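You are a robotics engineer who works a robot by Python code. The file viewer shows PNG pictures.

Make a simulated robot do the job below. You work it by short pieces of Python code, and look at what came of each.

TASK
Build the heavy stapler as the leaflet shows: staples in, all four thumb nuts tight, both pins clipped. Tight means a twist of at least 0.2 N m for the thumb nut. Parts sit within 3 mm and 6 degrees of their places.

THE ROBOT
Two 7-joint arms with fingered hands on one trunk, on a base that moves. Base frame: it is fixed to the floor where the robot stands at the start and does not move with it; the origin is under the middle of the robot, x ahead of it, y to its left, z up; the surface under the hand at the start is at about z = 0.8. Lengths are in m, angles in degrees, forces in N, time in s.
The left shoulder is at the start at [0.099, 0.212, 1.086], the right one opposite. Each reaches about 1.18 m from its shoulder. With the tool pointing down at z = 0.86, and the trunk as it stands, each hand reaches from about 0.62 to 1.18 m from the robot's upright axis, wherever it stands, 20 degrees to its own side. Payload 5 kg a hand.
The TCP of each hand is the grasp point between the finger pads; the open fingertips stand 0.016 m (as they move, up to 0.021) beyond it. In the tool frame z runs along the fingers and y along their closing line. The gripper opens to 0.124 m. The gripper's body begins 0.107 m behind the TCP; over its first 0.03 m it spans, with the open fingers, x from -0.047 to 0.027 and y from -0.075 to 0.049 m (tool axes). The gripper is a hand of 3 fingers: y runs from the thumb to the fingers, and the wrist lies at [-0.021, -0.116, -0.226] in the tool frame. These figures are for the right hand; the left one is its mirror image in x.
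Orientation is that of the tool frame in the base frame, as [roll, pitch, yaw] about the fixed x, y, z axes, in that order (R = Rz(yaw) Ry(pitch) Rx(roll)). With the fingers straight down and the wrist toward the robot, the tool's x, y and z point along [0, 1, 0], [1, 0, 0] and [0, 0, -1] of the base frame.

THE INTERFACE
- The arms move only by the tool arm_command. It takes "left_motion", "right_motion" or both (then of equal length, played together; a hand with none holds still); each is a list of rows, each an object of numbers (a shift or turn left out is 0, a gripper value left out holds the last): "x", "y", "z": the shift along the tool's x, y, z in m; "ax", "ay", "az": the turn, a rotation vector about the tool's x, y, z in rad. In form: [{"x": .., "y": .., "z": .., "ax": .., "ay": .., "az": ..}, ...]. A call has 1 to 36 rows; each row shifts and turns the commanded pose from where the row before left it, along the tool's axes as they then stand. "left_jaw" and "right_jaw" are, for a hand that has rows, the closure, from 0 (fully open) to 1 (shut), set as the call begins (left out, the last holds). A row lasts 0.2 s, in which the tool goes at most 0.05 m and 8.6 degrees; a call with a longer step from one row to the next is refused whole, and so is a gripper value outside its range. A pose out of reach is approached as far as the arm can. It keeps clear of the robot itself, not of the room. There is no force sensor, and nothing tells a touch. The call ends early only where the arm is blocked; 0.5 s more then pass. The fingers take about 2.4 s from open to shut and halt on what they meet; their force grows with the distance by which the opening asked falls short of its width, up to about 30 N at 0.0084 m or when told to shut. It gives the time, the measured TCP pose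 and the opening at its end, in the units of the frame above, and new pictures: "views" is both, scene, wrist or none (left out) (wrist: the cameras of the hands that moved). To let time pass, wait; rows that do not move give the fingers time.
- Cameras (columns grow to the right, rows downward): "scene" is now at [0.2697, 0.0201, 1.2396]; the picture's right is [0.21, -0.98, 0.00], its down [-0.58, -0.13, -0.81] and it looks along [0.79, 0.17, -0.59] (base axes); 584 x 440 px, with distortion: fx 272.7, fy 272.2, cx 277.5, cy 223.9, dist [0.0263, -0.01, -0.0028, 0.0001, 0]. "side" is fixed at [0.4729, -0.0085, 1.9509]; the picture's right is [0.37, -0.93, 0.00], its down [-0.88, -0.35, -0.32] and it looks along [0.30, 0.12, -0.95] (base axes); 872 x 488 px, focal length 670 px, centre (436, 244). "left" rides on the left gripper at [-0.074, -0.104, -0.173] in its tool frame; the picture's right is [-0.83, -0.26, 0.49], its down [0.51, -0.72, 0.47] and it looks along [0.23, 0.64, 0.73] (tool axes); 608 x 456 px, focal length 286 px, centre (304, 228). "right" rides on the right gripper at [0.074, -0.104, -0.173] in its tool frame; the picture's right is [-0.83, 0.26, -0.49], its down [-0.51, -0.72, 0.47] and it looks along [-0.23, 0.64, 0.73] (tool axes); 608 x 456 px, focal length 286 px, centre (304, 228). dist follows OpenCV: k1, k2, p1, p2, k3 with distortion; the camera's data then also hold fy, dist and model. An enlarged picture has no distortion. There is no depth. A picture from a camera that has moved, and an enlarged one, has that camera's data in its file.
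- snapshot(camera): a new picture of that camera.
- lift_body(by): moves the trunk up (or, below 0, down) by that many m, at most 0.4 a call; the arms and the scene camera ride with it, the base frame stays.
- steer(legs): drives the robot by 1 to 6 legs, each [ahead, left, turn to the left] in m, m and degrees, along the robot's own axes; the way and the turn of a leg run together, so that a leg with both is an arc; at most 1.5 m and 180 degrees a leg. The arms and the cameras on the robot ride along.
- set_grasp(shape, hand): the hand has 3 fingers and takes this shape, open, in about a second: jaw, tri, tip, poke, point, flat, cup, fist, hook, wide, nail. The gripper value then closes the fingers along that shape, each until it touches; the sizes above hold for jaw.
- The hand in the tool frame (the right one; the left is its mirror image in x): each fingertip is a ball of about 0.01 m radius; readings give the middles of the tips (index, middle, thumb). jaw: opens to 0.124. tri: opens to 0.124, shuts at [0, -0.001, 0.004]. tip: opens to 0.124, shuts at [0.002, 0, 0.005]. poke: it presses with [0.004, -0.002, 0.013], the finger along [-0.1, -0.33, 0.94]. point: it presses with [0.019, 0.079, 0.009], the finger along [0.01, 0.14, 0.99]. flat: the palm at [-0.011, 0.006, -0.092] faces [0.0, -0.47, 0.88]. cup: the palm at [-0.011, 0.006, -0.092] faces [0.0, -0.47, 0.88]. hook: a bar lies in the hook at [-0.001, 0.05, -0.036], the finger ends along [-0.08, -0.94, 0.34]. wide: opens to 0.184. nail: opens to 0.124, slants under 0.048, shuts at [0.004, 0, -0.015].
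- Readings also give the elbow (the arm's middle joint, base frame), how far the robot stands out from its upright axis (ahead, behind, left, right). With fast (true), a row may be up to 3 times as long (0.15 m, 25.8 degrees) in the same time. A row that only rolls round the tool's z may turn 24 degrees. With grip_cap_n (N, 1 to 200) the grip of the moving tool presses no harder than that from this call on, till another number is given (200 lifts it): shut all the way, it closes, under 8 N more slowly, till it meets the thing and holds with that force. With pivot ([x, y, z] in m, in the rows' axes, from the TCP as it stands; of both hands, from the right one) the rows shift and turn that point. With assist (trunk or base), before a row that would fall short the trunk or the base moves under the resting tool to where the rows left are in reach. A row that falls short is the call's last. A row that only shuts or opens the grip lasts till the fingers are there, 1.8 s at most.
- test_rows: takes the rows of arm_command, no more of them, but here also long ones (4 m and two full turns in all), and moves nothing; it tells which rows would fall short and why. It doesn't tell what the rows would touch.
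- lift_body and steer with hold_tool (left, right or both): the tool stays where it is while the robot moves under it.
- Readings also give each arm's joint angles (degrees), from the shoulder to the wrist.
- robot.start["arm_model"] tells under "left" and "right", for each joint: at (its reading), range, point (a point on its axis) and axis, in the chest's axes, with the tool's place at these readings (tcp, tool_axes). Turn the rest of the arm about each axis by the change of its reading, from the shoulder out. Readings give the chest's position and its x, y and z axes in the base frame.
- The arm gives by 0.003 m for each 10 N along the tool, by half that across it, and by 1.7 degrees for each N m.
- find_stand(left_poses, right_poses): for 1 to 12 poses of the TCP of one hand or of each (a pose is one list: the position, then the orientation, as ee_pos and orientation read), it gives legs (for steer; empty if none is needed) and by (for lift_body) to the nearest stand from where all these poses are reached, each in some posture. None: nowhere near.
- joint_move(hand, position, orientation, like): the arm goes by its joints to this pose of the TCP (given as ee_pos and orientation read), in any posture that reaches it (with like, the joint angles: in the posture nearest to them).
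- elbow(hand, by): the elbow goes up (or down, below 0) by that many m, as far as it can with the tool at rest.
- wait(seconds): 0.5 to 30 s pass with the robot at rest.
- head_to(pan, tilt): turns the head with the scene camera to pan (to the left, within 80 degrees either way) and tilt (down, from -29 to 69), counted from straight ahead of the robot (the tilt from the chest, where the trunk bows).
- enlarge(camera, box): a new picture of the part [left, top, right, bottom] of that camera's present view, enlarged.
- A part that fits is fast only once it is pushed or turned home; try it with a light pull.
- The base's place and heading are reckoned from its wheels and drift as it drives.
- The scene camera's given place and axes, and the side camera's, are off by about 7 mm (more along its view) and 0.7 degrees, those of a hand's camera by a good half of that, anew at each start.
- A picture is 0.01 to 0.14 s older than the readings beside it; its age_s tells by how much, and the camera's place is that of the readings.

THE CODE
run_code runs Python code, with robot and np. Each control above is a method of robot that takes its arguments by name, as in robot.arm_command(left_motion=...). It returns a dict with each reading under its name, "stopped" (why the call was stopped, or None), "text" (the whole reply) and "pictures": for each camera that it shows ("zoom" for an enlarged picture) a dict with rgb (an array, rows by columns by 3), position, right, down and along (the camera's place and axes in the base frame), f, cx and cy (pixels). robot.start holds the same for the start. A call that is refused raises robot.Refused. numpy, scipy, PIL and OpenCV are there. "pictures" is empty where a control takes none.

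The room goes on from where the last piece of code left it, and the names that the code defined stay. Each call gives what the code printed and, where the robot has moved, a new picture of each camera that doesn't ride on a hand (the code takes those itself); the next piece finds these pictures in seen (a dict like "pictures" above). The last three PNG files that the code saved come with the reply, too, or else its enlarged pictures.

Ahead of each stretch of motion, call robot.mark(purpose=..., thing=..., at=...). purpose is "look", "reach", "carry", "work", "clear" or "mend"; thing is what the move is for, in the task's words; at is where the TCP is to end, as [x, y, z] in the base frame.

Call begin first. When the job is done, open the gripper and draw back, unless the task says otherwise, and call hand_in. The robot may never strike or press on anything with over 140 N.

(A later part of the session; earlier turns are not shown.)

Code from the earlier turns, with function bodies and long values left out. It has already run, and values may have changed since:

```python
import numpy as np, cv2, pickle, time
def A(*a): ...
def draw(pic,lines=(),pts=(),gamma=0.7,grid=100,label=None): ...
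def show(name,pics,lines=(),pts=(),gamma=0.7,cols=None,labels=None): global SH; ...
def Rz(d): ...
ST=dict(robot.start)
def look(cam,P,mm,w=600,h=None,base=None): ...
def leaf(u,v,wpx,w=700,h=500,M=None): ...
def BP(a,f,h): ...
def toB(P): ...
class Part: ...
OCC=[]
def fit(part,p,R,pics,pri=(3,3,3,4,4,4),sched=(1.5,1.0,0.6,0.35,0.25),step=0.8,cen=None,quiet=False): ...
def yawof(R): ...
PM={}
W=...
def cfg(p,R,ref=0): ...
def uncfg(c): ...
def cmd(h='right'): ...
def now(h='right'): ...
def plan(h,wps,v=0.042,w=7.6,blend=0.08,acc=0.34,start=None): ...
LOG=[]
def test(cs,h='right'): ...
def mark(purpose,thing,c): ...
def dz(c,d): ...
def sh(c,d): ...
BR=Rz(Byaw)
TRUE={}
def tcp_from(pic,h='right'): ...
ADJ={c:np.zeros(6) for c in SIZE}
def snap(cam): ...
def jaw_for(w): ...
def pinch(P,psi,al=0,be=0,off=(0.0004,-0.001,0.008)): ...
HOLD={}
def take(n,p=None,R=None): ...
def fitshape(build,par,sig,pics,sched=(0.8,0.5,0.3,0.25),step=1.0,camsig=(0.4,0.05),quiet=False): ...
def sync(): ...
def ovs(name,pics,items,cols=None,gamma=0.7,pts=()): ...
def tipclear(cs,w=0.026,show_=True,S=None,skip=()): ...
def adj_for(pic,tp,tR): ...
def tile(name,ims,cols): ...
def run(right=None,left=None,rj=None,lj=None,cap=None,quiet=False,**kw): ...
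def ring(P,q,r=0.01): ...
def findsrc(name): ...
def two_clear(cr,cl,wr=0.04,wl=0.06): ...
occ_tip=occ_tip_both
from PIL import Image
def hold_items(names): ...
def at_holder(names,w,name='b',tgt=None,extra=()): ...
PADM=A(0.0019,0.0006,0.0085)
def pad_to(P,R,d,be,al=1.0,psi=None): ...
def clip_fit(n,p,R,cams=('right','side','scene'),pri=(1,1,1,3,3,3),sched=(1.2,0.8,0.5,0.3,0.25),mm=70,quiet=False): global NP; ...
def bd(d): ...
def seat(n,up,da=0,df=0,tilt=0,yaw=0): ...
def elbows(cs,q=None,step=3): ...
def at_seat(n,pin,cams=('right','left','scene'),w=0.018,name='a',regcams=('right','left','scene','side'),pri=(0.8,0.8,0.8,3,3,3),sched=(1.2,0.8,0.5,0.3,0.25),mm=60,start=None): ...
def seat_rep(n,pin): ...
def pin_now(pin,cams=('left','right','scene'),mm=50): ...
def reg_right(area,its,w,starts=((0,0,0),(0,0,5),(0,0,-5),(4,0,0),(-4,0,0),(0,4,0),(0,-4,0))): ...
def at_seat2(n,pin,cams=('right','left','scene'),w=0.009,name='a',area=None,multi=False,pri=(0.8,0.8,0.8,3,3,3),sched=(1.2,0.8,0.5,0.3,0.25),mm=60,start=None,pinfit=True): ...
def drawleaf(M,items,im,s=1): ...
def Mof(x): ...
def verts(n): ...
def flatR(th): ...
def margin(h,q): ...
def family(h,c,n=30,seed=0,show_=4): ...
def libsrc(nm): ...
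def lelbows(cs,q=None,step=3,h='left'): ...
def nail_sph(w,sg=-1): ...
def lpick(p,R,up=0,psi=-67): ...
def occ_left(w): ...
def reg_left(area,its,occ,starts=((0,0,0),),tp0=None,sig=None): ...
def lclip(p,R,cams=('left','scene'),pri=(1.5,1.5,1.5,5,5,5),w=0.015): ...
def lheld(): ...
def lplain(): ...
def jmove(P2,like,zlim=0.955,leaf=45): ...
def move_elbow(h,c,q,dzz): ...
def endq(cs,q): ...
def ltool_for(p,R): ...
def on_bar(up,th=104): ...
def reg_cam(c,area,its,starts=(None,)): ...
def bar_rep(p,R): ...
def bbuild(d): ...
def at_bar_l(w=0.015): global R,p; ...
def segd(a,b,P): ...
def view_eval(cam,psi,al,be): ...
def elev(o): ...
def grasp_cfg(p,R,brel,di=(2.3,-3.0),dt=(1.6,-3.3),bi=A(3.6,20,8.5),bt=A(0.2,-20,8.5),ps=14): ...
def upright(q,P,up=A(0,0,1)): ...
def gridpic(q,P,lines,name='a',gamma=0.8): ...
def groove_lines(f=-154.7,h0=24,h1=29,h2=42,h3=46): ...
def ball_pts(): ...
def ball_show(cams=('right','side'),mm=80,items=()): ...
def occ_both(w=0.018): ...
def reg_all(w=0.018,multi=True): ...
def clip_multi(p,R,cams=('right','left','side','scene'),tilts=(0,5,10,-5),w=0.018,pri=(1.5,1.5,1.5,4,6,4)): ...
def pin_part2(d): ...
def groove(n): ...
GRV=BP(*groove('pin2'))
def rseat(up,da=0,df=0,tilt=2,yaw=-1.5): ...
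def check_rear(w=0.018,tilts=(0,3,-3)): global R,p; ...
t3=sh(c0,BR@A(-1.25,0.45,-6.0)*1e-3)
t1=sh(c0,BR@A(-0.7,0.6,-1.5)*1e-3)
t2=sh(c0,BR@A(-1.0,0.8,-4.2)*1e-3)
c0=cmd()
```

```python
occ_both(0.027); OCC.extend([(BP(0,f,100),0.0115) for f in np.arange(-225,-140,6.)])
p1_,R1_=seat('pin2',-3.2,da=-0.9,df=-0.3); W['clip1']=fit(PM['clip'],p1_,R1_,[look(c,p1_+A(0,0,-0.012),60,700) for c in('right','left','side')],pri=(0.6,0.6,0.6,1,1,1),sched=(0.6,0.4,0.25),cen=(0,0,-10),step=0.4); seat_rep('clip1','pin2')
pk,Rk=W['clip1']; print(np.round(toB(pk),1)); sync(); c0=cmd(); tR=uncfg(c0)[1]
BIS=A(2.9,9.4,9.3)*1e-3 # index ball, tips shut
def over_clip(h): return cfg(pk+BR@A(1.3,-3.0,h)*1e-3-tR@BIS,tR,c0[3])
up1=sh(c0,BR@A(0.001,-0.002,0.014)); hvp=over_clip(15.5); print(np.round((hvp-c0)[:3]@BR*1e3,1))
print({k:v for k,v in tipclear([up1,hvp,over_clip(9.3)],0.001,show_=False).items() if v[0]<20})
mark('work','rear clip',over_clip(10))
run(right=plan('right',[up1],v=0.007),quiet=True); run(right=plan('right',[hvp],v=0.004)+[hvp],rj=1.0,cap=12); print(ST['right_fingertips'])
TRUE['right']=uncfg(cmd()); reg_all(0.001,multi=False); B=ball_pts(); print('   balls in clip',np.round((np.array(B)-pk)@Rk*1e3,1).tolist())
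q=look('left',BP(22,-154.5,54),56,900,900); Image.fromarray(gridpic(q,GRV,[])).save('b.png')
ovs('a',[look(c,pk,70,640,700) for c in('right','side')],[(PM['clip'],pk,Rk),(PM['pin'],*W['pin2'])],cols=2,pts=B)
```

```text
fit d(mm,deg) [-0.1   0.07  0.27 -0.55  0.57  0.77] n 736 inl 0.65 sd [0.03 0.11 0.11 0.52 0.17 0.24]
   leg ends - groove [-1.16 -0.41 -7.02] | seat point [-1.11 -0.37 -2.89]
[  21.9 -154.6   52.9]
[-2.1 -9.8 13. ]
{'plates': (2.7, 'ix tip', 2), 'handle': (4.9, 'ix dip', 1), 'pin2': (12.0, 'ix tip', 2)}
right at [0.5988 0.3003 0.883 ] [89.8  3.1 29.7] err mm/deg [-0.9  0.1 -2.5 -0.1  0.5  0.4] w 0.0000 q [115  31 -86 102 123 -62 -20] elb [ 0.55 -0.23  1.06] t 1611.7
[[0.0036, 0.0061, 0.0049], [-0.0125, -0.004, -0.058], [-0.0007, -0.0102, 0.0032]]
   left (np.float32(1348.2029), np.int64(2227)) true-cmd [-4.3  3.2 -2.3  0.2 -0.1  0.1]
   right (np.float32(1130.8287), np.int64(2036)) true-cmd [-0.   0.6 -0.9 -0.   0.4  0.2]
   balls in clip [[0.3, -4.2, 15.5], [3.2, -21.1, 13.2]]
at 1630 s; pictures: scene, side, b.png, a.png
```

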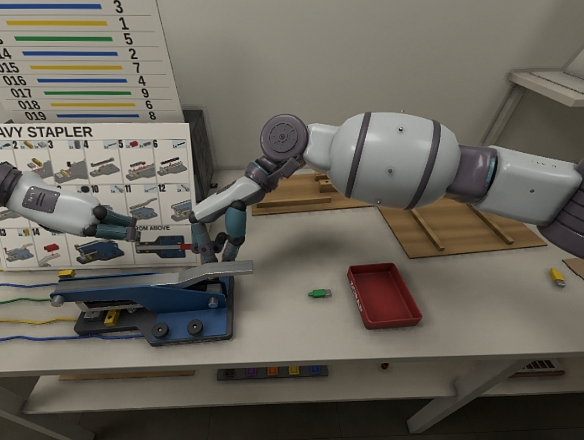

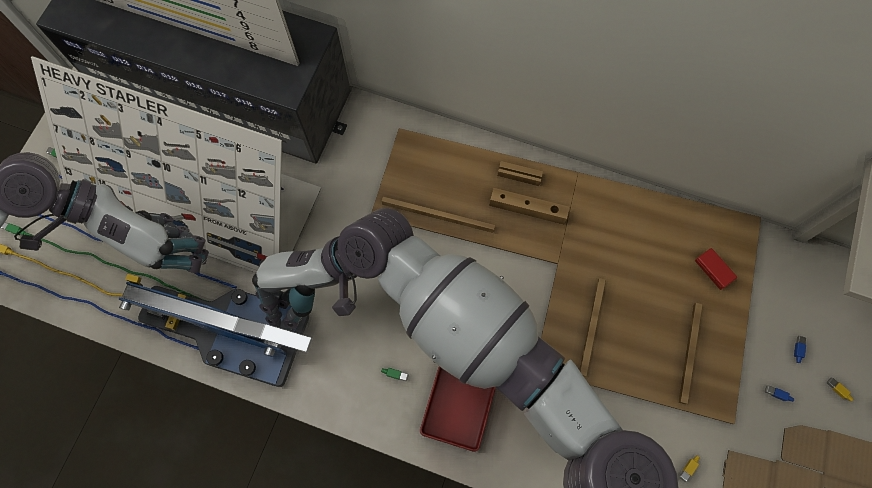

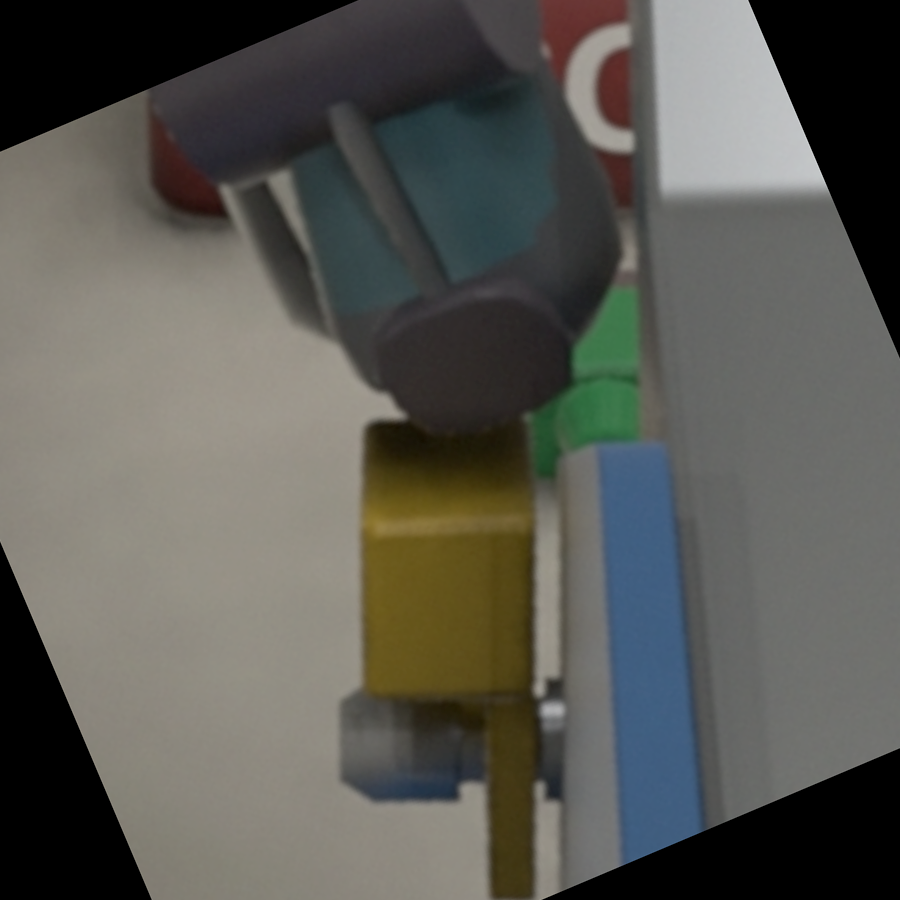

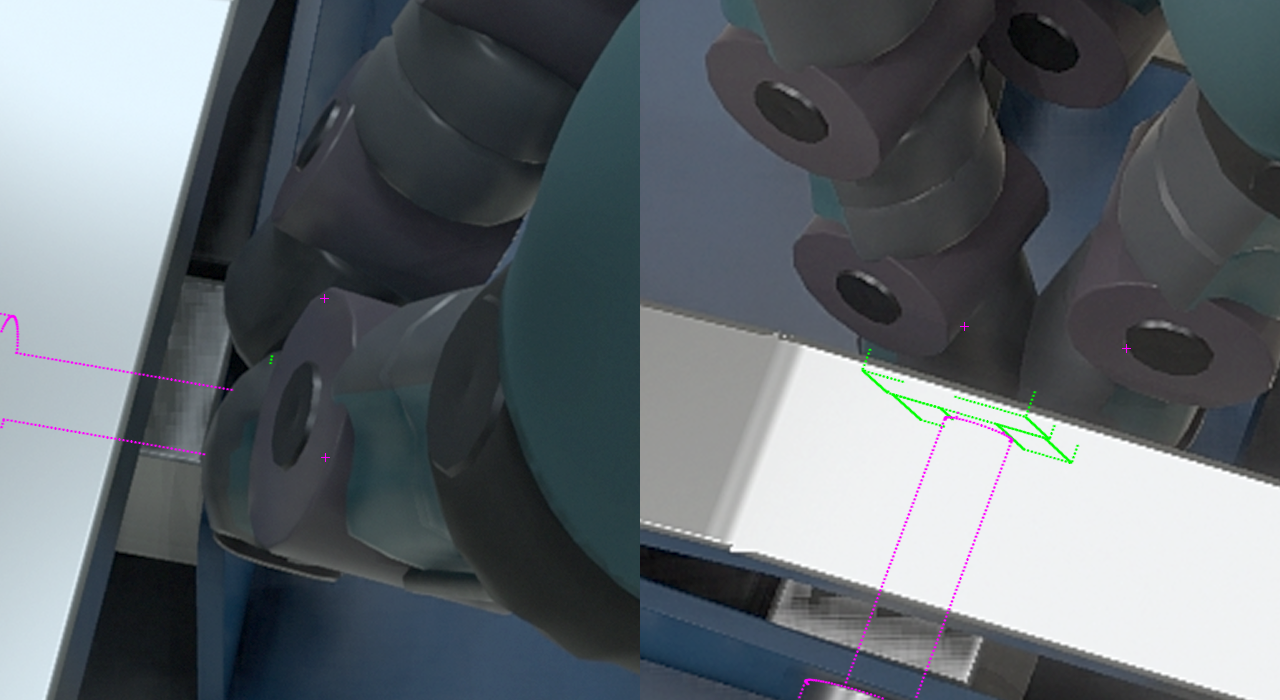

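```python
c0=cmd(); qb=look('left',BP(22,-154.5,44),56,900,900); im0=gridpic(qb,GRV,[]); z0=(now()-cmd())[2]
t1=sh(c0,BR@A(1.3,0.8,-2.5)*1e-3); t2=sh(c0,BR@A(1.3,0.8,-9.5)*1e-3)
run(right=plan('right',[t1,t2],v=[0.003,0.002],blend=0.001)); print('give mm',((now()-cmd())[2]-z0)*1e3,ST['right_fingertips'])
q=look('left',BP(22,-154.5,44),56,900,900); Image.fromarray(np.hstack([im0,gridpic(q,GRV,[])])).save('b.png')
```

```text
right at [0.5958 0.3024 0.8811] [89.8  3.6 29.9] err mm/deg [-5.1  1.3  5.1 -0.2  1.   0.6] w 0.0000 q [114  31 -85 102 123 -62 -20] elb [ 0.55 -0.23  1.06] t 1634.8
give mm 7.585499957543318 [[0.0039, 0.0071, 0.006], [-0.0124, -0.0044, -0.0586], [-0.0009, -0.0101, 0.0038]]
at 1635 s; pictures: scene, side, b.png
```

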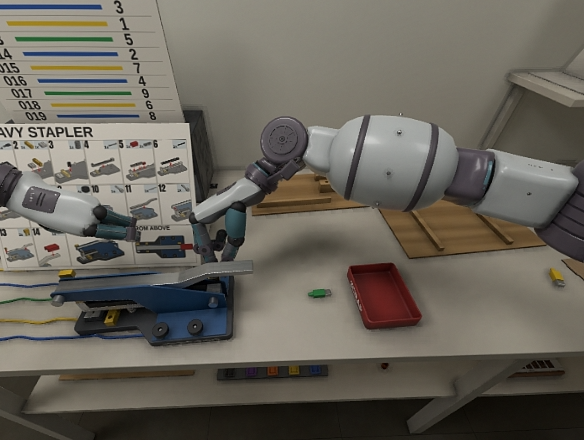

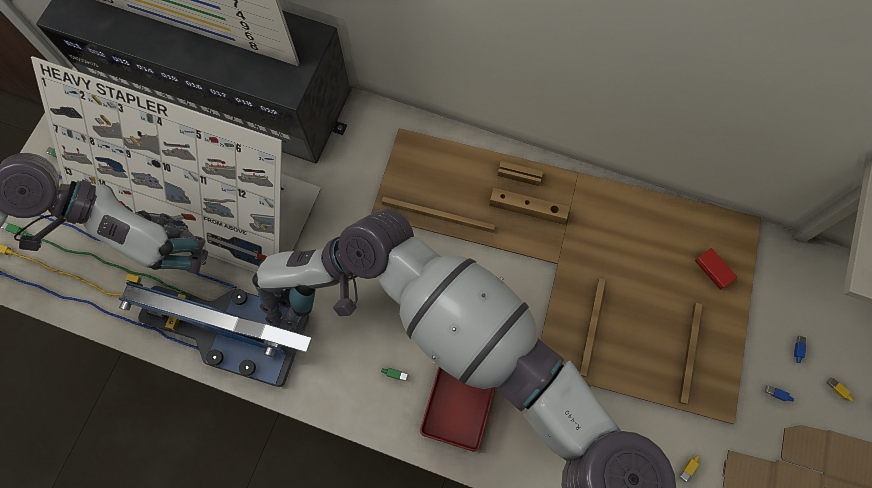

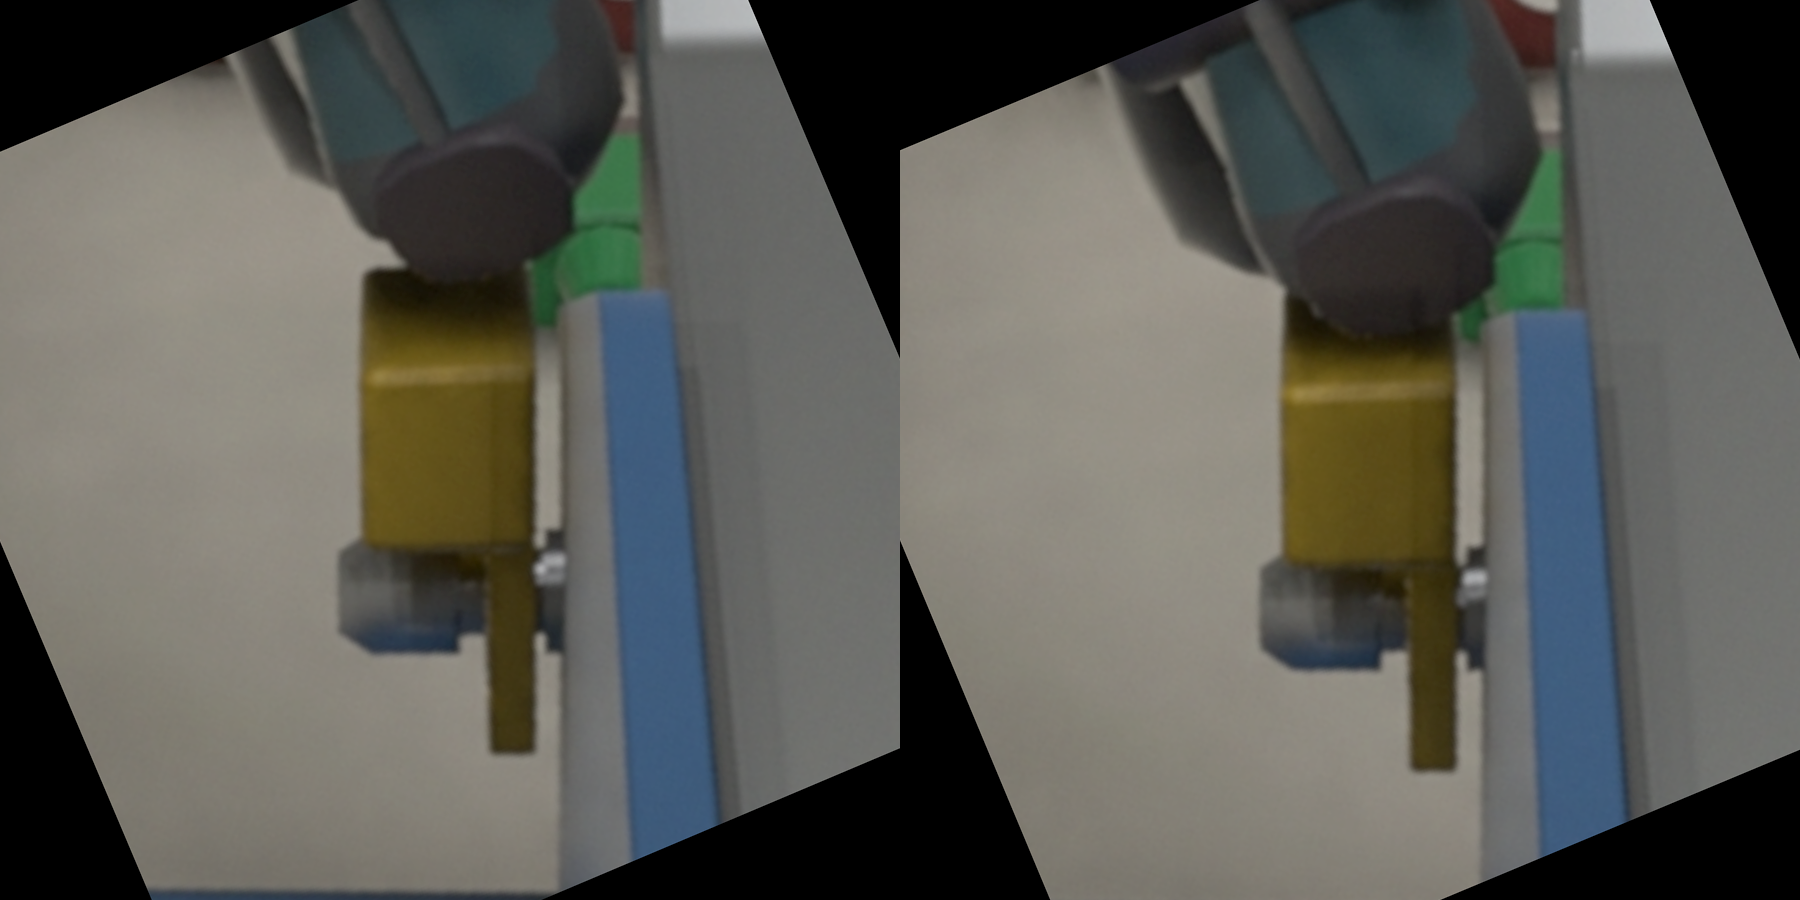

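```python
Pg=A(0.978,-0.351,0.81); OCC.clear(); ADJ['side']=np.zeros(6)
qg=look('side',Pg,110,800,800); show('a',[qg],gamma=0.6)
ims=[]
for u,v,wp in((350,840,210),(830,800,200),(1230,860,260)):
    im=leaf(u,v,wp,640,560); im=im.rgb if hasattr(im,'rgb') else im; ims.append((255*(np.asarray(im)/255.)**0.6).astype(np.uint8))
Image.fromarray(np.hstack(ims)).save('b.png')
print(np.round([toB(W['lever'][0]+W['lever'][1]@v*1e-3) for l in PM['lever'].L for v in l if toB(W['lever'][0]+W['lever'][1]@v*1e-3)[1]<-140],1).tolist()[:40])
```

```text
[[-11.6, -152.4, 106.8], [-11.6, -229.9, 107.2], [-11.9, -229.9, 97.2], [-11.8, -152.4, 96.8], [11.5, -152.4, 106.3], [11.4, -229.9, 106.7], [11.2, -229.9, 96.7], [11.2, -152.4, 96.3], [-11.6, -152.4, 106.8], [11.5, -152.4, 106.3], [-11.6, -229.9, 107.2], [11.4, -229.9, 106.7], [-11.9, -229.9, 97.2], [11.2, -229.9, 96.7]]
at 1635 s; pictures: a.png, b.png
```

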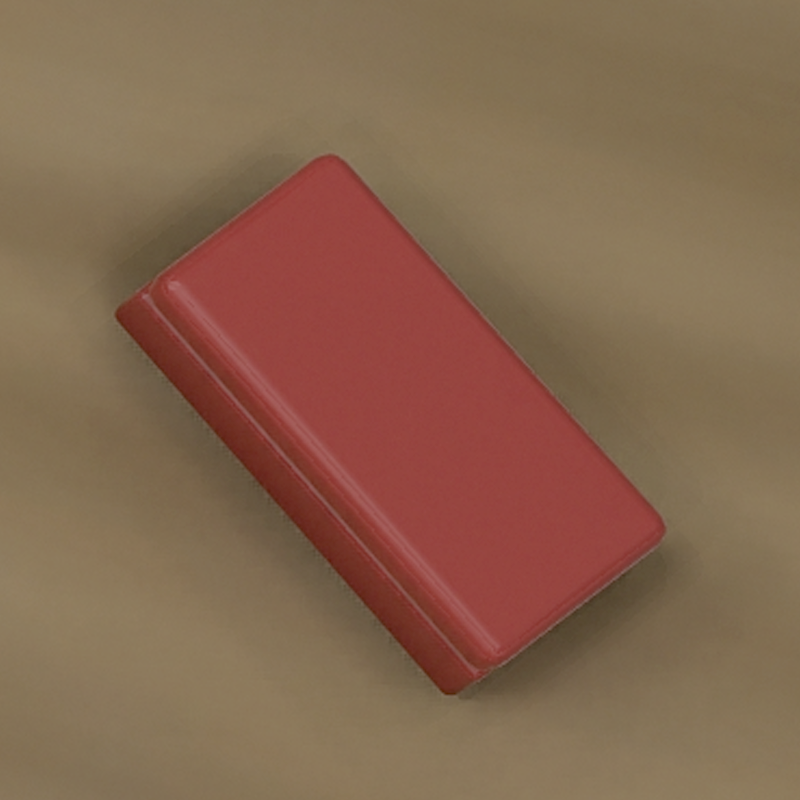

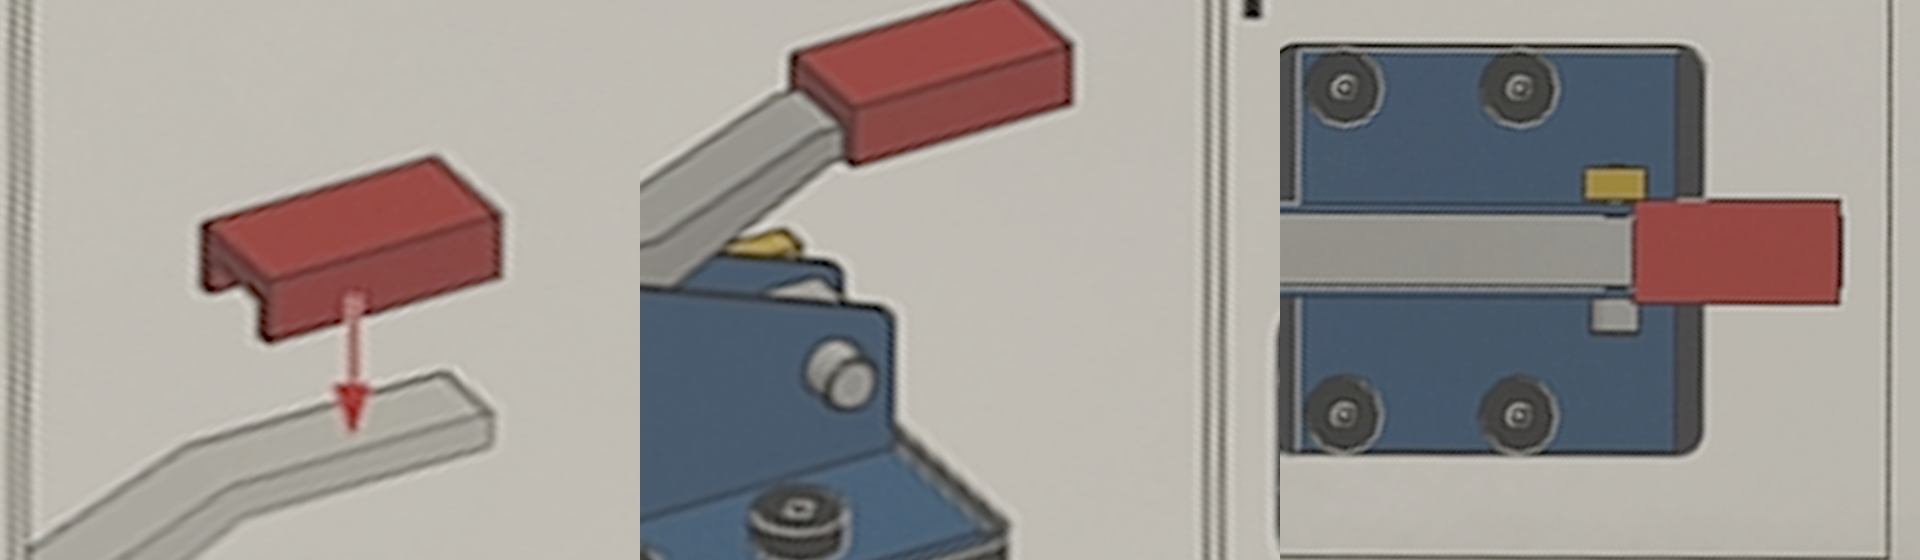

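```python
print(findsrc('boxl') if 0 else '', libsrc('def rectl(')[1][:400], libsrc('class Part')[1][:500])
def grip_part(d):
    w,l,H,t,wi,rr=d['w'],d['l'],d['H'],d['t'],d['wi'],d['r']; k=rr*0.3
    seg=lambda a,b:np.array([a,b],float); L=[]
    for s in(-1,1):
        L+=[seg((s*(w-k),-l+2,-k),(s*(w-k),l-2,-k)),seg((-w+2,s*(l-k),-k),(w-2,s*(l-k),-k)),seg((s*(w-0.3),-l+1,-H+0.3),(s*(w-0.3),l-1,-H+0.3))]
        for e in(-1,1): L+=[seg((s*(w-0.3),e*(l-0.3),-t),(s*(w-0.3),e*(l-0.3),-H+1)),seg((s*wi,e*(l-0.3),-t),(s*wi,e*(l-0.3),-H+1)),seg((s*wi,e*(l-0.3),-H+0.3),(s*(w-1),e*(l-0.3),-H+0.3))]
        L+=[seg((-wi,s*(l-k),-t+k),(wi,s*(l-k),-t+k)),seg((s*wi,-l+1,-H+0.3),(s*wi,l-1,-H+0.3))]
    return Part(L,[(-w+k+0.3,w-k-0.3,-l+k+0.3,l-k-0.3,-t+k+0.3,-k-0.3),(wi+0.3,w-0.6,-l+0.6,l-0.6,-H+0.6,-k-0.5),(-w+0.6,-wi-0.3,-l+0.6,l-0.6,-H+0.6,-k-0.5)])
GD=dict(w=17,l=34,H=17,t=6,wi=12,r=2.5); PM['grip']=grip_part(GD)
pg,Rg=fit(PM['grip'],A(0.978,-0.351,0.8165),-32,[qg],pri=(4,4,0.1,0.01,0.01,4),sched=(3,2,1.2,0.7,0.4)); W['grip']=(pg,Rg); print(pg,yawof(Rg))
ovs('a',[qg],[(PM['grip'],pg,Rg)],gamma=0.6)
GP=pinch(pg+A(0,0,-0.0045),yawof(Rg),0,0,off=PADM); family('right',GP,show_=2)
for al in(0,-12): family('right',pinch(BP(0,-195.6,108),5,al,0,off=PADM),show_=3)
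```

```text
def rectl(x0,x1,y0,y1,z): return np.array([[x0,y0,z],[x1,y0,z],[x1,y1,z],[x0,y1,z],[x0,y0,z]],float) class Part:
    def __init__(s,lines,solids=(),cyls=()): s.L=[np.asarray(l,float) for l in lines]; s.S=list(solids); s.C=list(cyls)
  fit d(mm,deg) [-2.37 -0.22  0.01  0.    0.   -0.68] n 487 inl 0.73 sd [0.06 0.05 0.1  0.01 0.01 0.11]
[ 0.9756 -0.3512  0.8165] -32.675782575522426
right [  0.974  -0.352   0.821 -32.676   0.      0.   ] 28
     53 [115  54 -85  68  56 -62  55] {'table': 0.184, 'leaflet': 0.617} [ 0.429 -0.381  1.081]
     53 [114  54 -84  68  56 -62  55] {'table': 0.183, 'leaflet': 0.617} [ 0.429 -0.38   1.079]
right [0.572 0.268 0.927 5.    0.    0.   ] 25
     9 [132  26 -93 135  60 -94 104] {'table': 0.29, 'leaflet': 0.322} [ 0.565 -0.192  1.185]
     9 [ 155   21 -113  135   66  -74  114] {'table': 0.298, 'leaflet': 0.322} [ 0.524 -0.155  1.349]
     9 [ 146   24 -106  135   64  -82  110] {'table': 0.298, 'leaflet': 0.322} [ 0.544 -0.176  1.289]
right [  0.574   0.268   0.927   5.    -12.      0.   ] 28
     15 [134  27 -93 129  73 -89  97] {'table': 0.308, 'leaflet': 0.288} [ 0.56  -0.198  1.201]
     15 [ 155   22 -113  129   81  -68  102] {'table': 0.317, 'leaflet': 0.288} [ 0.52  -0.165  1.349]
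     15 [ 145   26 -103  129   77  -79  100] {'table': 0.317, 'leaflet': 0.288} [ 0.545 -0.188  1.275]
at 1635 s; pictures: a.png
```

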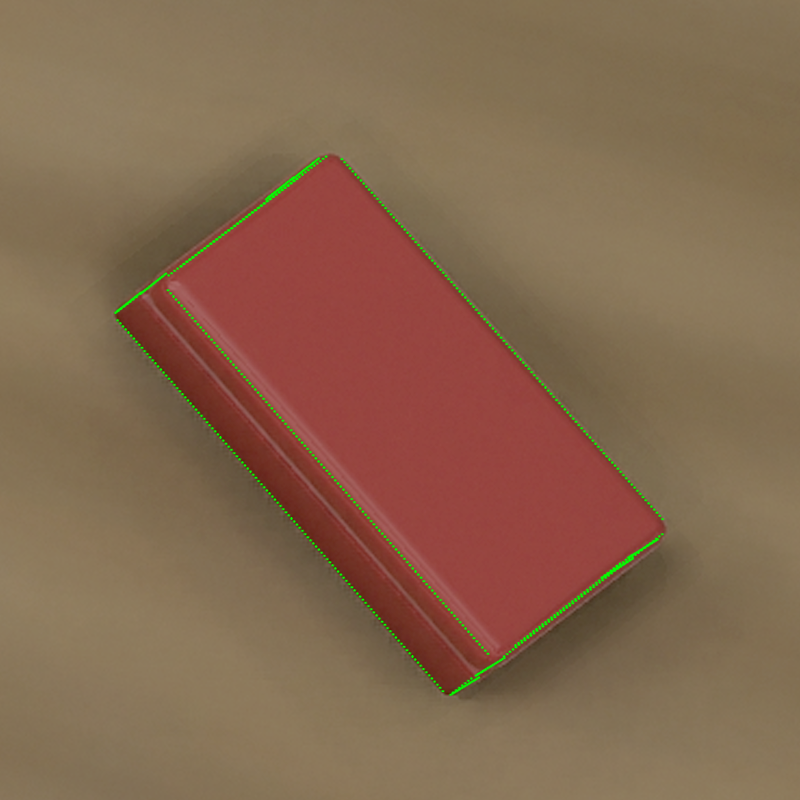

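```python
HOLD.clear(); c0=cmd(); GH=dz(GP,0.03)
cs=plan('right',[sh(c0,BR@A(0.001,0,0.013)),sh(c0,BR@A(0.03,-0.02,0.03)),A(0.74,0.08,0.94,50,2,15),sh(GH,A(-0.04,0.06,0.05))+A(0,0,0,6,0,0),GH],v=[0.007,0.02,0.042,0.042,0.022],blend=[0.004,0.03,0.1,0.05])
elbows(cs,step=5); bb=tipclear(cs[3:],0.046,show_=False); b0=tipclear(cs[:4],0.012,show_=False); print({k:v for k,v in bb.items() if v[0]<45},{k:v for k,v in b0.items() if v[0]<20}); tc=two_clear(cs,[cmd('left')],0.046,0.032); print(tc); r=test(cs)
assert 'every row' in r['text'] and tc[0]>0.04
mark('clear','rear clip',cs[3]); run(right=cs[:4],quiet=True) if 0 else None
mark('reach','red grip',GP); run(right=cs[:4]+cs[4:],rj=None) if 0 else None
print(len(cs),[np.round((c-c0)[:3]@BR*1e3).tolist() for c in cs[:6]])
```

```text
0 [0.6  0.3  0.88] elb [ 0.55 -0.23  1.06] [115  31 -86 102 123 -63 -20] {'table': 0.185, 'tray': 0.147, 'leaflet': 0.161, 'lever': 0.169}
5 [0.66 0.24 0.91] elb [ 0.52 -0.28  1.09] [118  38 -84 101 122 -63 -18] {'table': 0.21, 'tray': 0.181, 'leaflet': 0.238, 'lever': 0.245}
10 [0.75 0.06 0.94] elb [ 0.41 -0.4   1.13] [125  58 -89 108 102 -52   5] {'table': 0.266, 'tray': 0.249, 'leaflet': 0.424, 'lever': 0.369}
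15 [ 0.84 -0.12  0.92] elb [ 0.36 -0.43  1.14] [129  64 -95 102  77 -53  36] {'table': 0.267, 'tray': 0.283, 'leaflet': 0.52, 'lever': 0.454}
20 [ 0.93 -0.29  0.9 ] elb [ 0.4  -0.41  1.15] [129  59 -98  83  63 -64  57] {'table': 0.257, 'tray': 0.305, 'leaflet': 0.585, 'lever': 0.512}
25 [ 0.97 -0.35  0.85] elb [ 0.43 -0.38  1.13] [125  54 -99  69  63 -60  57] {'table': 0.22, 'tray': 0.3, 'leaflet': 0.627, 'lever': 0.532}
{'plates': (37.5, 'ix tip', 0), 'handle': (25.4, 'th tip', 0), 'pin2': (42.4, 'ix tip', 0), 'table': (36.9, 'ix tip', 22)} {'plates': (4.2, 'ix tip', 0), 'handle': (6.4, 'th tip', 1), 'pin2': (14.1, 'ix tip', 0)}
(0.08, 'ix pip', 'ix pip', 1)
26 rows: every row is in reach
right fingertips at the last pose, as now bent (base frame): [[0.975, -0.349, 0.834], [0.958, -0.359, 0.903], [0.96, -0.347, 0.835]]
26 [[0.0, 0.0, 5.0], [1.0, -0.0, 12.0], [10.0, -7.0, 19.0], [24.0, -18.0, 27.0], [37.0, -36.0, 32.0], [50.0, -68.0, 38.0]]
at 1635 s; pictures: scene, side
```

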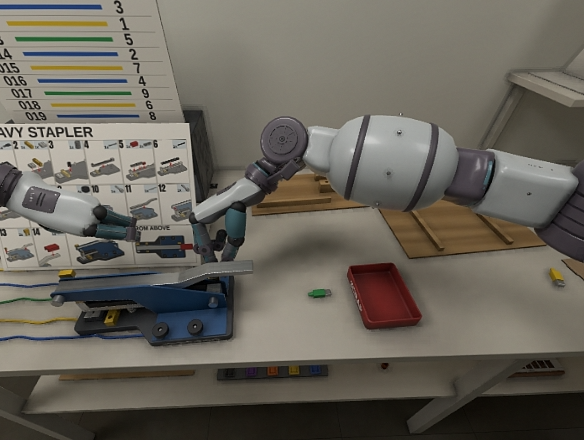

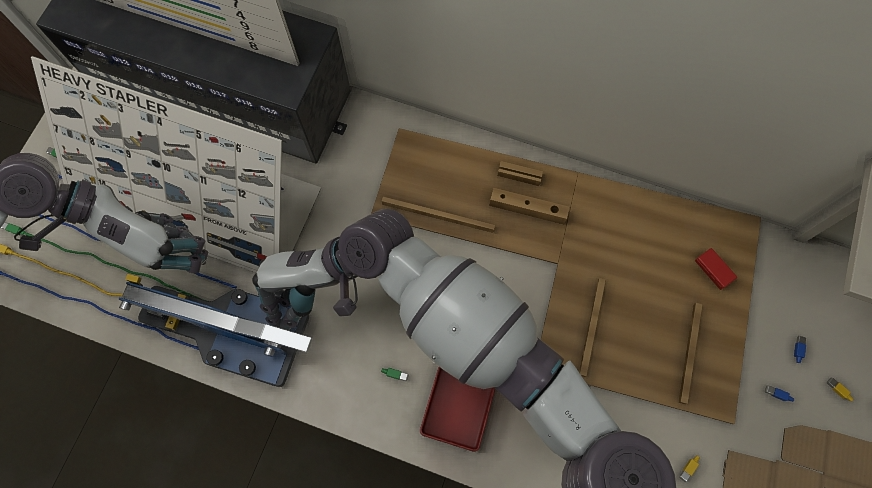

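```python
u1=sh(c0,BR@A(0.001,0,0.012)); u2=sh(c0,BR@A(0.006,-0.003,0.017))
mark('clear','rear clip',u2); run(right=[sh(c0,BR@A(0,0,0.005)),u1,u2],quiet=True)
cs=plan('right',[sh(c0,BR@A(0.035,-0.025,0.03)),A(0.74,0.08,0.94,50,2,15),sh(GH,A(-0.04,0.06,0.05))+A(0,0,0,6,0,0),GH],v=[0.025,0.042,0.042,0.022],blend=[0.03,0.1,0.05])
mark('reach','red grip',GP); run(right=cs,rj=jaw_for(0.046),cap=8); print(ST['right_fingertips'])
TRUE['right']=uncfg(now()); OCC.clear()
ovs('a',[look(c,pg+A(0,0,0.005),120,640,640) for c in('right','scene','side')],[(PM['grip'],pg,Rg)],cols=3,gamma=0.6)
q=look('left',BP(22,-154.5,44),56,700,700); Image.fromarray(gridpic(q,GRV,[])).save('b.png')
```

```text
.9, 57.3]
right_elbow: [0.4284, -0.3823, 1.1228]
right joints allow a turn about the tool's z of: [90.0, -90.0]
trunk travel left (down, up): [-0.319, 0.244]
robot x, y, heading: [0.0334, 0.1953, 0.2]
stands out: [0.998, 0.29, 0.759, 0.668]
chest position: [0.1047, 0.1975, 1.1447]
chest axes: [[0.8308, 0.0002, -0.5566], [-0.0003, 1.0, -0.0001], [0.5566, 0.0002, 0.8308]]
head pan, tilt: [0.1, 42.0]
right at [ 0.9709 -0.3515  0.8383] [-32.8  -0.7   0.2] err mm/deg [ -3.2   0.9 -12.2  -0.1  -0.7   0.2] w 0.0444 q [122  55 -96  69  62 -60  57] elb [ 0.43 -0.38  1.12] t 1642.9
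Traceback (most recent call last):
  File "code651", line 4, in <module>
    mark('reach','red grip',GP); run(right=cs,rj=jaw_for(0.046),cap=8); print(ST['right_fingertips'])
                                 ~~~^^^^^^^^^^^^^^^^^^^^^^^^^^^^^^^^^^
RuntimeError: stopped or short
at 1643 s; pictures: scene, side
```

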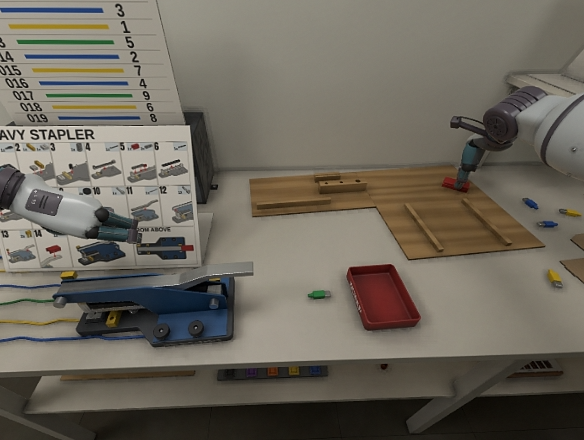

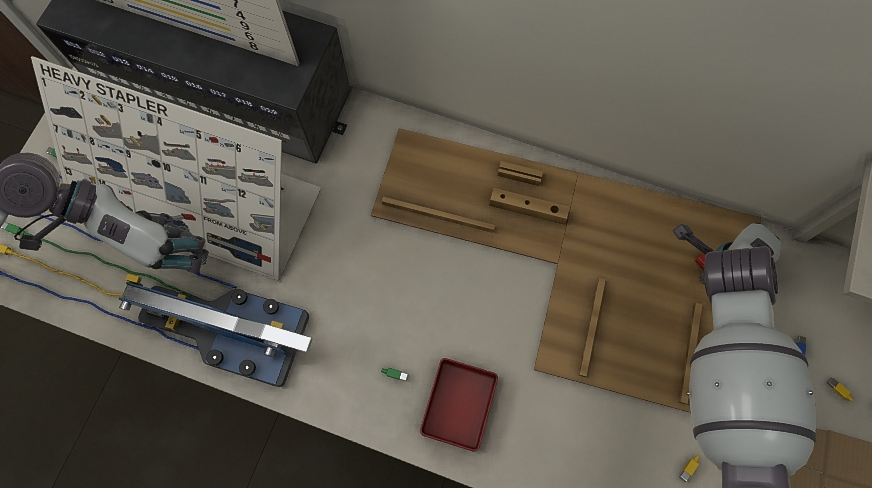

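```python
print(LOG[-1][:330]); print('short' in LOG[-1], np.round(cmd(),4), ST['right_fingertips'])
TRUE['right']=uncfg(now()); OCC.clear(); ADJ['right']=np.zeros(6)
ovs('a',[look(c,pg+A(0,0,0.005),120,640,640) for c in('right','scene','side')],[(PM['grip'],pg,Rg)],cols=3,gamma=0.6,pts=ball_pts())
q=look('left',BP(22,-154.5,44),56,700,700); Image.fromarray(gridpic(q,GRV,[])).save('b.png')
```

```text
t: 1642.9
left_ee_pos: [0.6628, 0.4909, 0.9028]
left_orientation: [168.4, -30.4, -12.3]
left_gripper_width: 0.0325
left_shape: nail
left_fingertips: [[-0.0039, 0.0258, -0.0137], [0.0131, -0.0046, -0.0576], [-0.0026, -0.028, -0.0165]]
left_joint angles: [113.2, 81.1, -84.6, 114.6, 133.8, -51.5, -101.7]
left_elbow: [0.227, 0.8758,
False [  0.9709  -0.3515   0.8383 -32.7921  -0.6751   0.2404] [[0.002, 0.0332, 0.005], [-0.0128, -0.0042, -0.0569], [0.0003, -0.0346, 0.0039]]
at 1643 s; pictures: a.png, b.png
```

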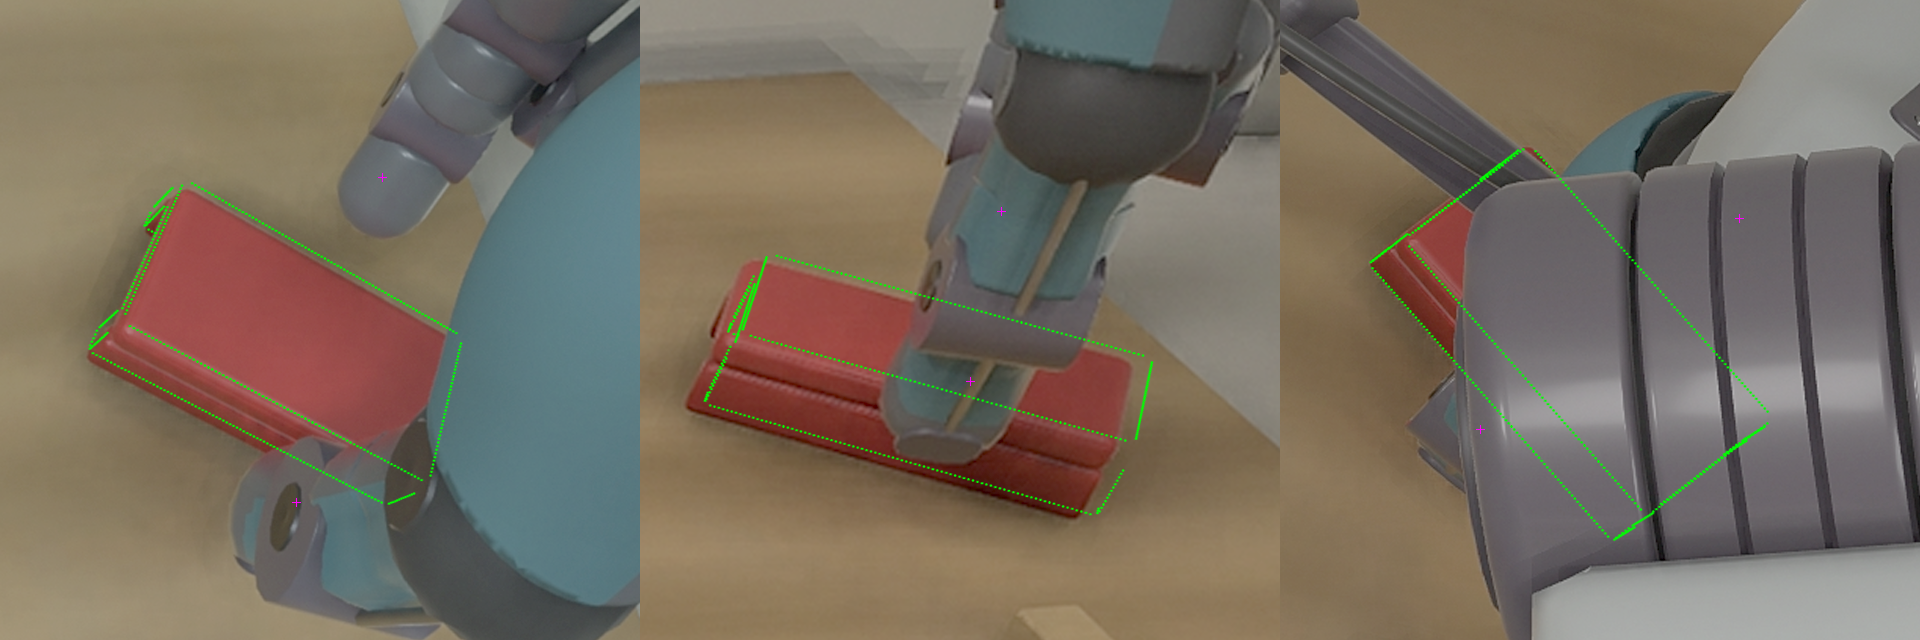

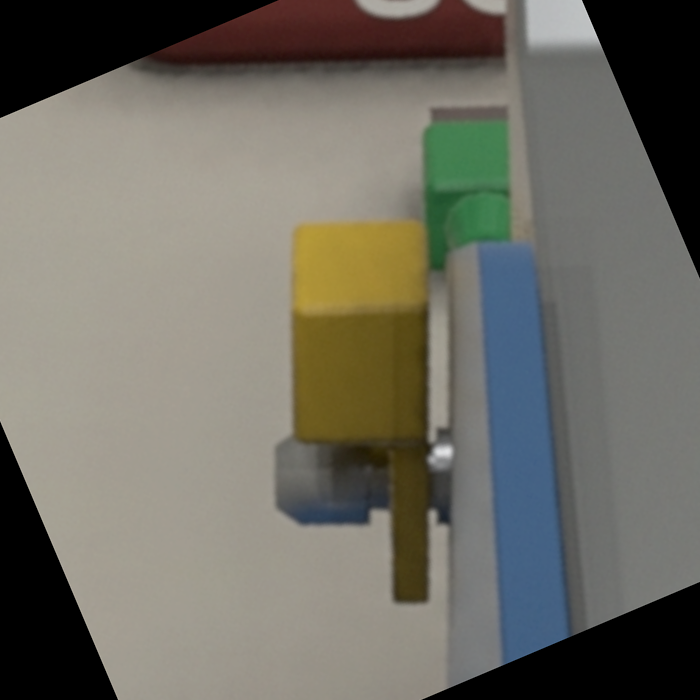

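```python
occ_tip(0.045); OCC[:]=[(c,r*1.05) for c,r in OCC]; o_=list(OCC)
ADJ['scene']=np.zeros(6); Qg=[look('right',pg+A(0,0,-0.008),110,900),look('scene',pg+A(0,0,-0.008),110,900)]
for q in Qg:
    o,ad=fitshape(lambda d:[(PM['grip'],pg,Rg)],{},{},[q],sched=(3,2,1.2,0.7),camsig=[(2,0.1)],quiet=True); q.adj=ad[0]
def gbuild(d): return [(grip_part(dict(GD,**{k:d[k] for k in('w','l','H','t','wi')})),pg+A(d['x'],d['y'],d['H']-17)*1e-3,Rz(yawof(Rg)+d['yaw']))]
o,ad=fitshape(gbuild,dict(w=17,l=35,H=17,t=6,wi=12,x=0,y=0,yaw=0),dict(w=0.5,l=1,H=1,t=1,wi=0.5,x=0.3,y=0.3,yaw=0.5),Qg,sched=(1.2,0.8,0.5,0.3),step=0.5,camsig=[(1.5,0.1),(2,0.1)])
GD.update({k:float(o[k]) for k in('w','l','H','t','wi')}); (PM['grip'],pg,Rg),=gbuild(o); W['grip']=(pg,Rg)
for q,a_ in zip(Qg,ad): q.adj=a_; ADJ[q.cam]=a_.copy()
TRUE['right']=tcp_from(Qg[0]); print(np.round((cfg(*TRUE['right'],-32)-cmd())*A(1e3,1e3,1e3,1,1,1),1)); B=ball_pts(); print('balls in grip',np.round((np.array(B)-pg)@Rg*1e3,1).tolist())
tile('a',[draw(q,[ring(B[0],q,0.0093),ring(B[1],q,0.0107)]+[l*1e-3@Rg.T+pg for l in PM['grip'].L],(),0.6) for q in [look(c,pg,115,950) for c in('right','scene')]],2)
```

```text
n 997 inl 0.77 {'w': '16.99~0.08', 'l': '34.14~0.08', 'H': '17.30~0.08', 't': '4.72~0.42', 'wi': '12.46~0.28', 'x': '0.00~0.29', 'y': '0.01~0.29', 'yaw': '-0.16~0.13'}
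  cams [[0.14, -0.04, -0.18, 0.01, 0.01, 0.0], [0.46, -0.27, -0.26, 0.02, -0.03, 0.04]]
[ 0.1 -1.4 -0.9  0.1  0.1 -0.1]
balls in grip [[31.7, -1.6, 11.3], [-36.5, -3.7, 12.5]]
at 1643 s; pictures: a.png
```

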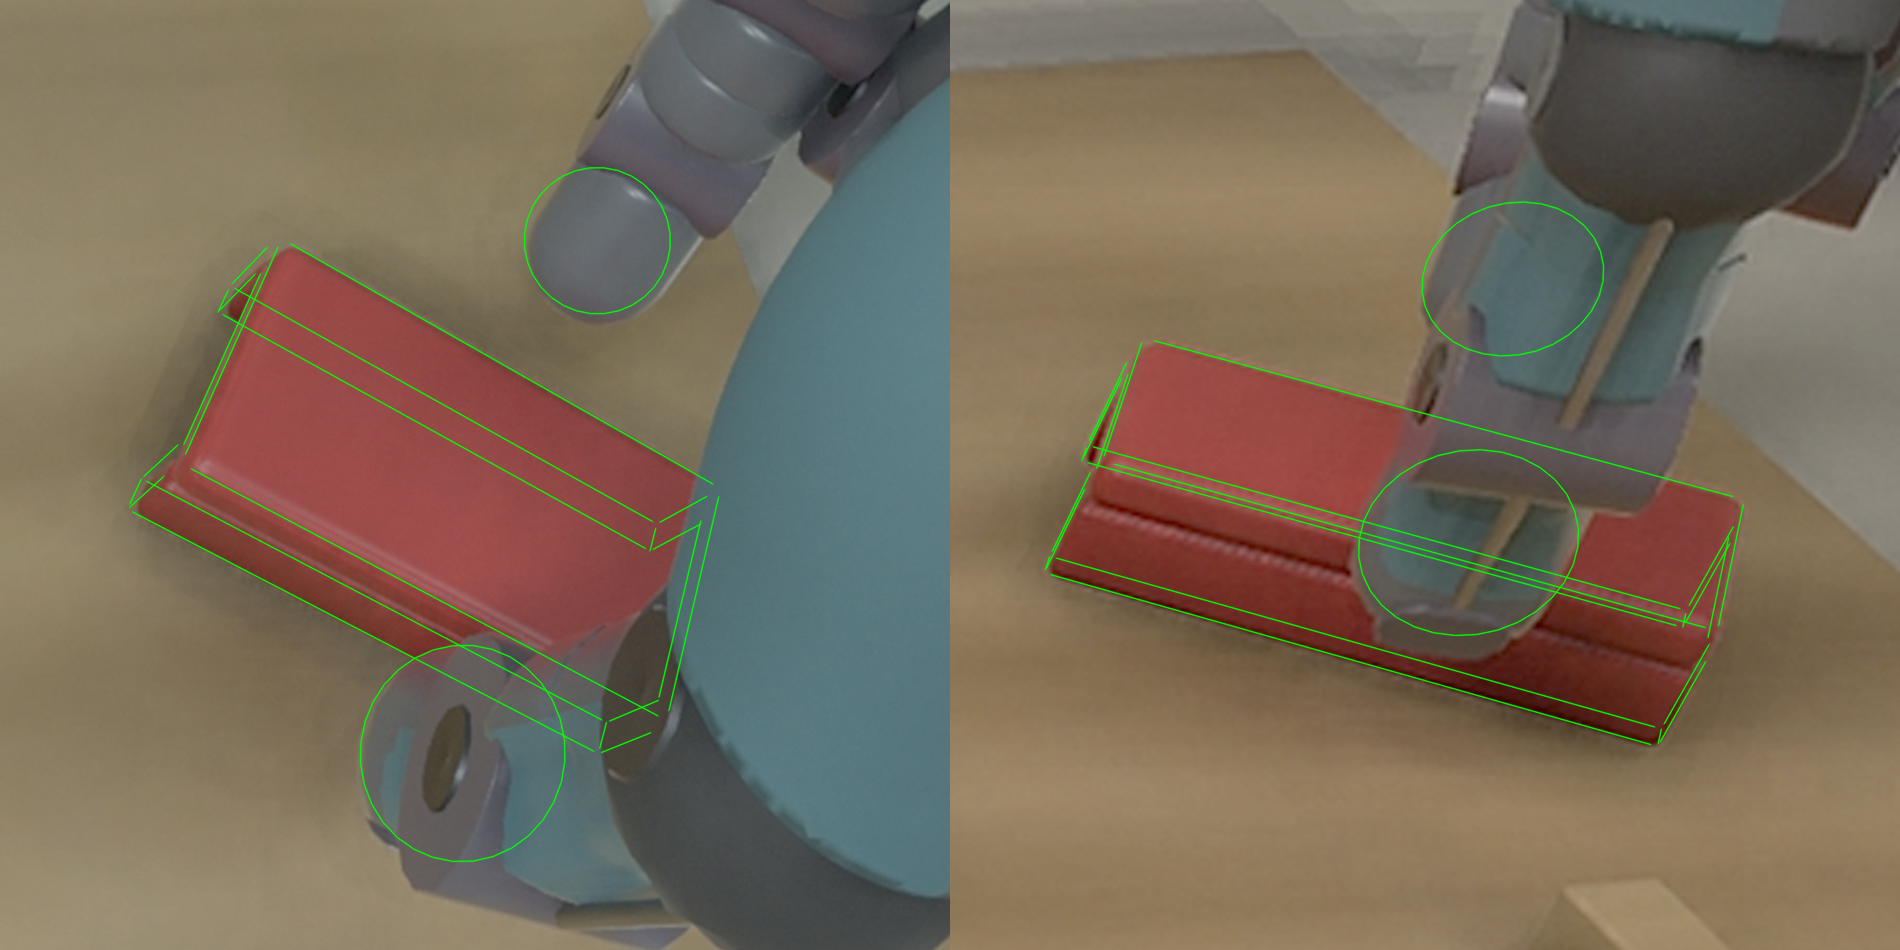

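```python
sync(); c0=cmd(); d=Rg@A(1.9,2.6,0)*1e-3
t1=sh(c0,d+A(0,0,-0.005))+A(0,0,0,-2.2,0.5,0); t2=sh(c0,d+A(0,0,-0.0158))+A(0,0,0,-2.2,0.5,0)
run(right=plan('right',[t1,t2],v=[0.004,0.004],blend=0.003))
def reg_on_grip(w):
    TRUE['right']=uncfg(cmd()); occ_tip(w); b=snap('right'); ADJ['right']=adj_for(b,*TRUE['right']); q=look('right',pg+A(0,0,-0.008),110,900)
    o,ad=fitshape(lambda d:[(PM['grip'],pg,Rg)],{},{},[q],sched=(2,1.2,0.7,0.4),camsig=[(1.5,0.08)],step=0.5,quiet=True); q.adj=ad[0]; ADJ['right']=ad[0].copy(); TRUE['right']=tcp_from(q)
    B=ball_pts(); print('balls in grip',np.round((np.array(B)-pg)@Rg*1e3,1).tolist())
    tile('a',[draw(q,[ring(B[0],q,0.0093),ring(B[1],q,0.0107)]+[l*1e-3@Rg.T+pg for l in PM['grip'].L],(),0.6) for q in [look(c,pg,105,950) for c in('right','scene')]],2)
reg_on_grip(0.045)
```

```text
right at [ 0.9732 -0.3516  0.8235] [-35.   -0.3   0.3] err mm/deg [-0.7  0.2  1.9 -0.1 -0.2  0.2] w 0.0444 q [121  54 -96  69  60 -60  60] elb [ 0.43 -0.38  1.11] t 1644.2
balls in grip [[33.9, -1.5, -3.6], [-34.4, -1.0, -3.1]]
at 1644 s; pictures: scene, side, a.png
```

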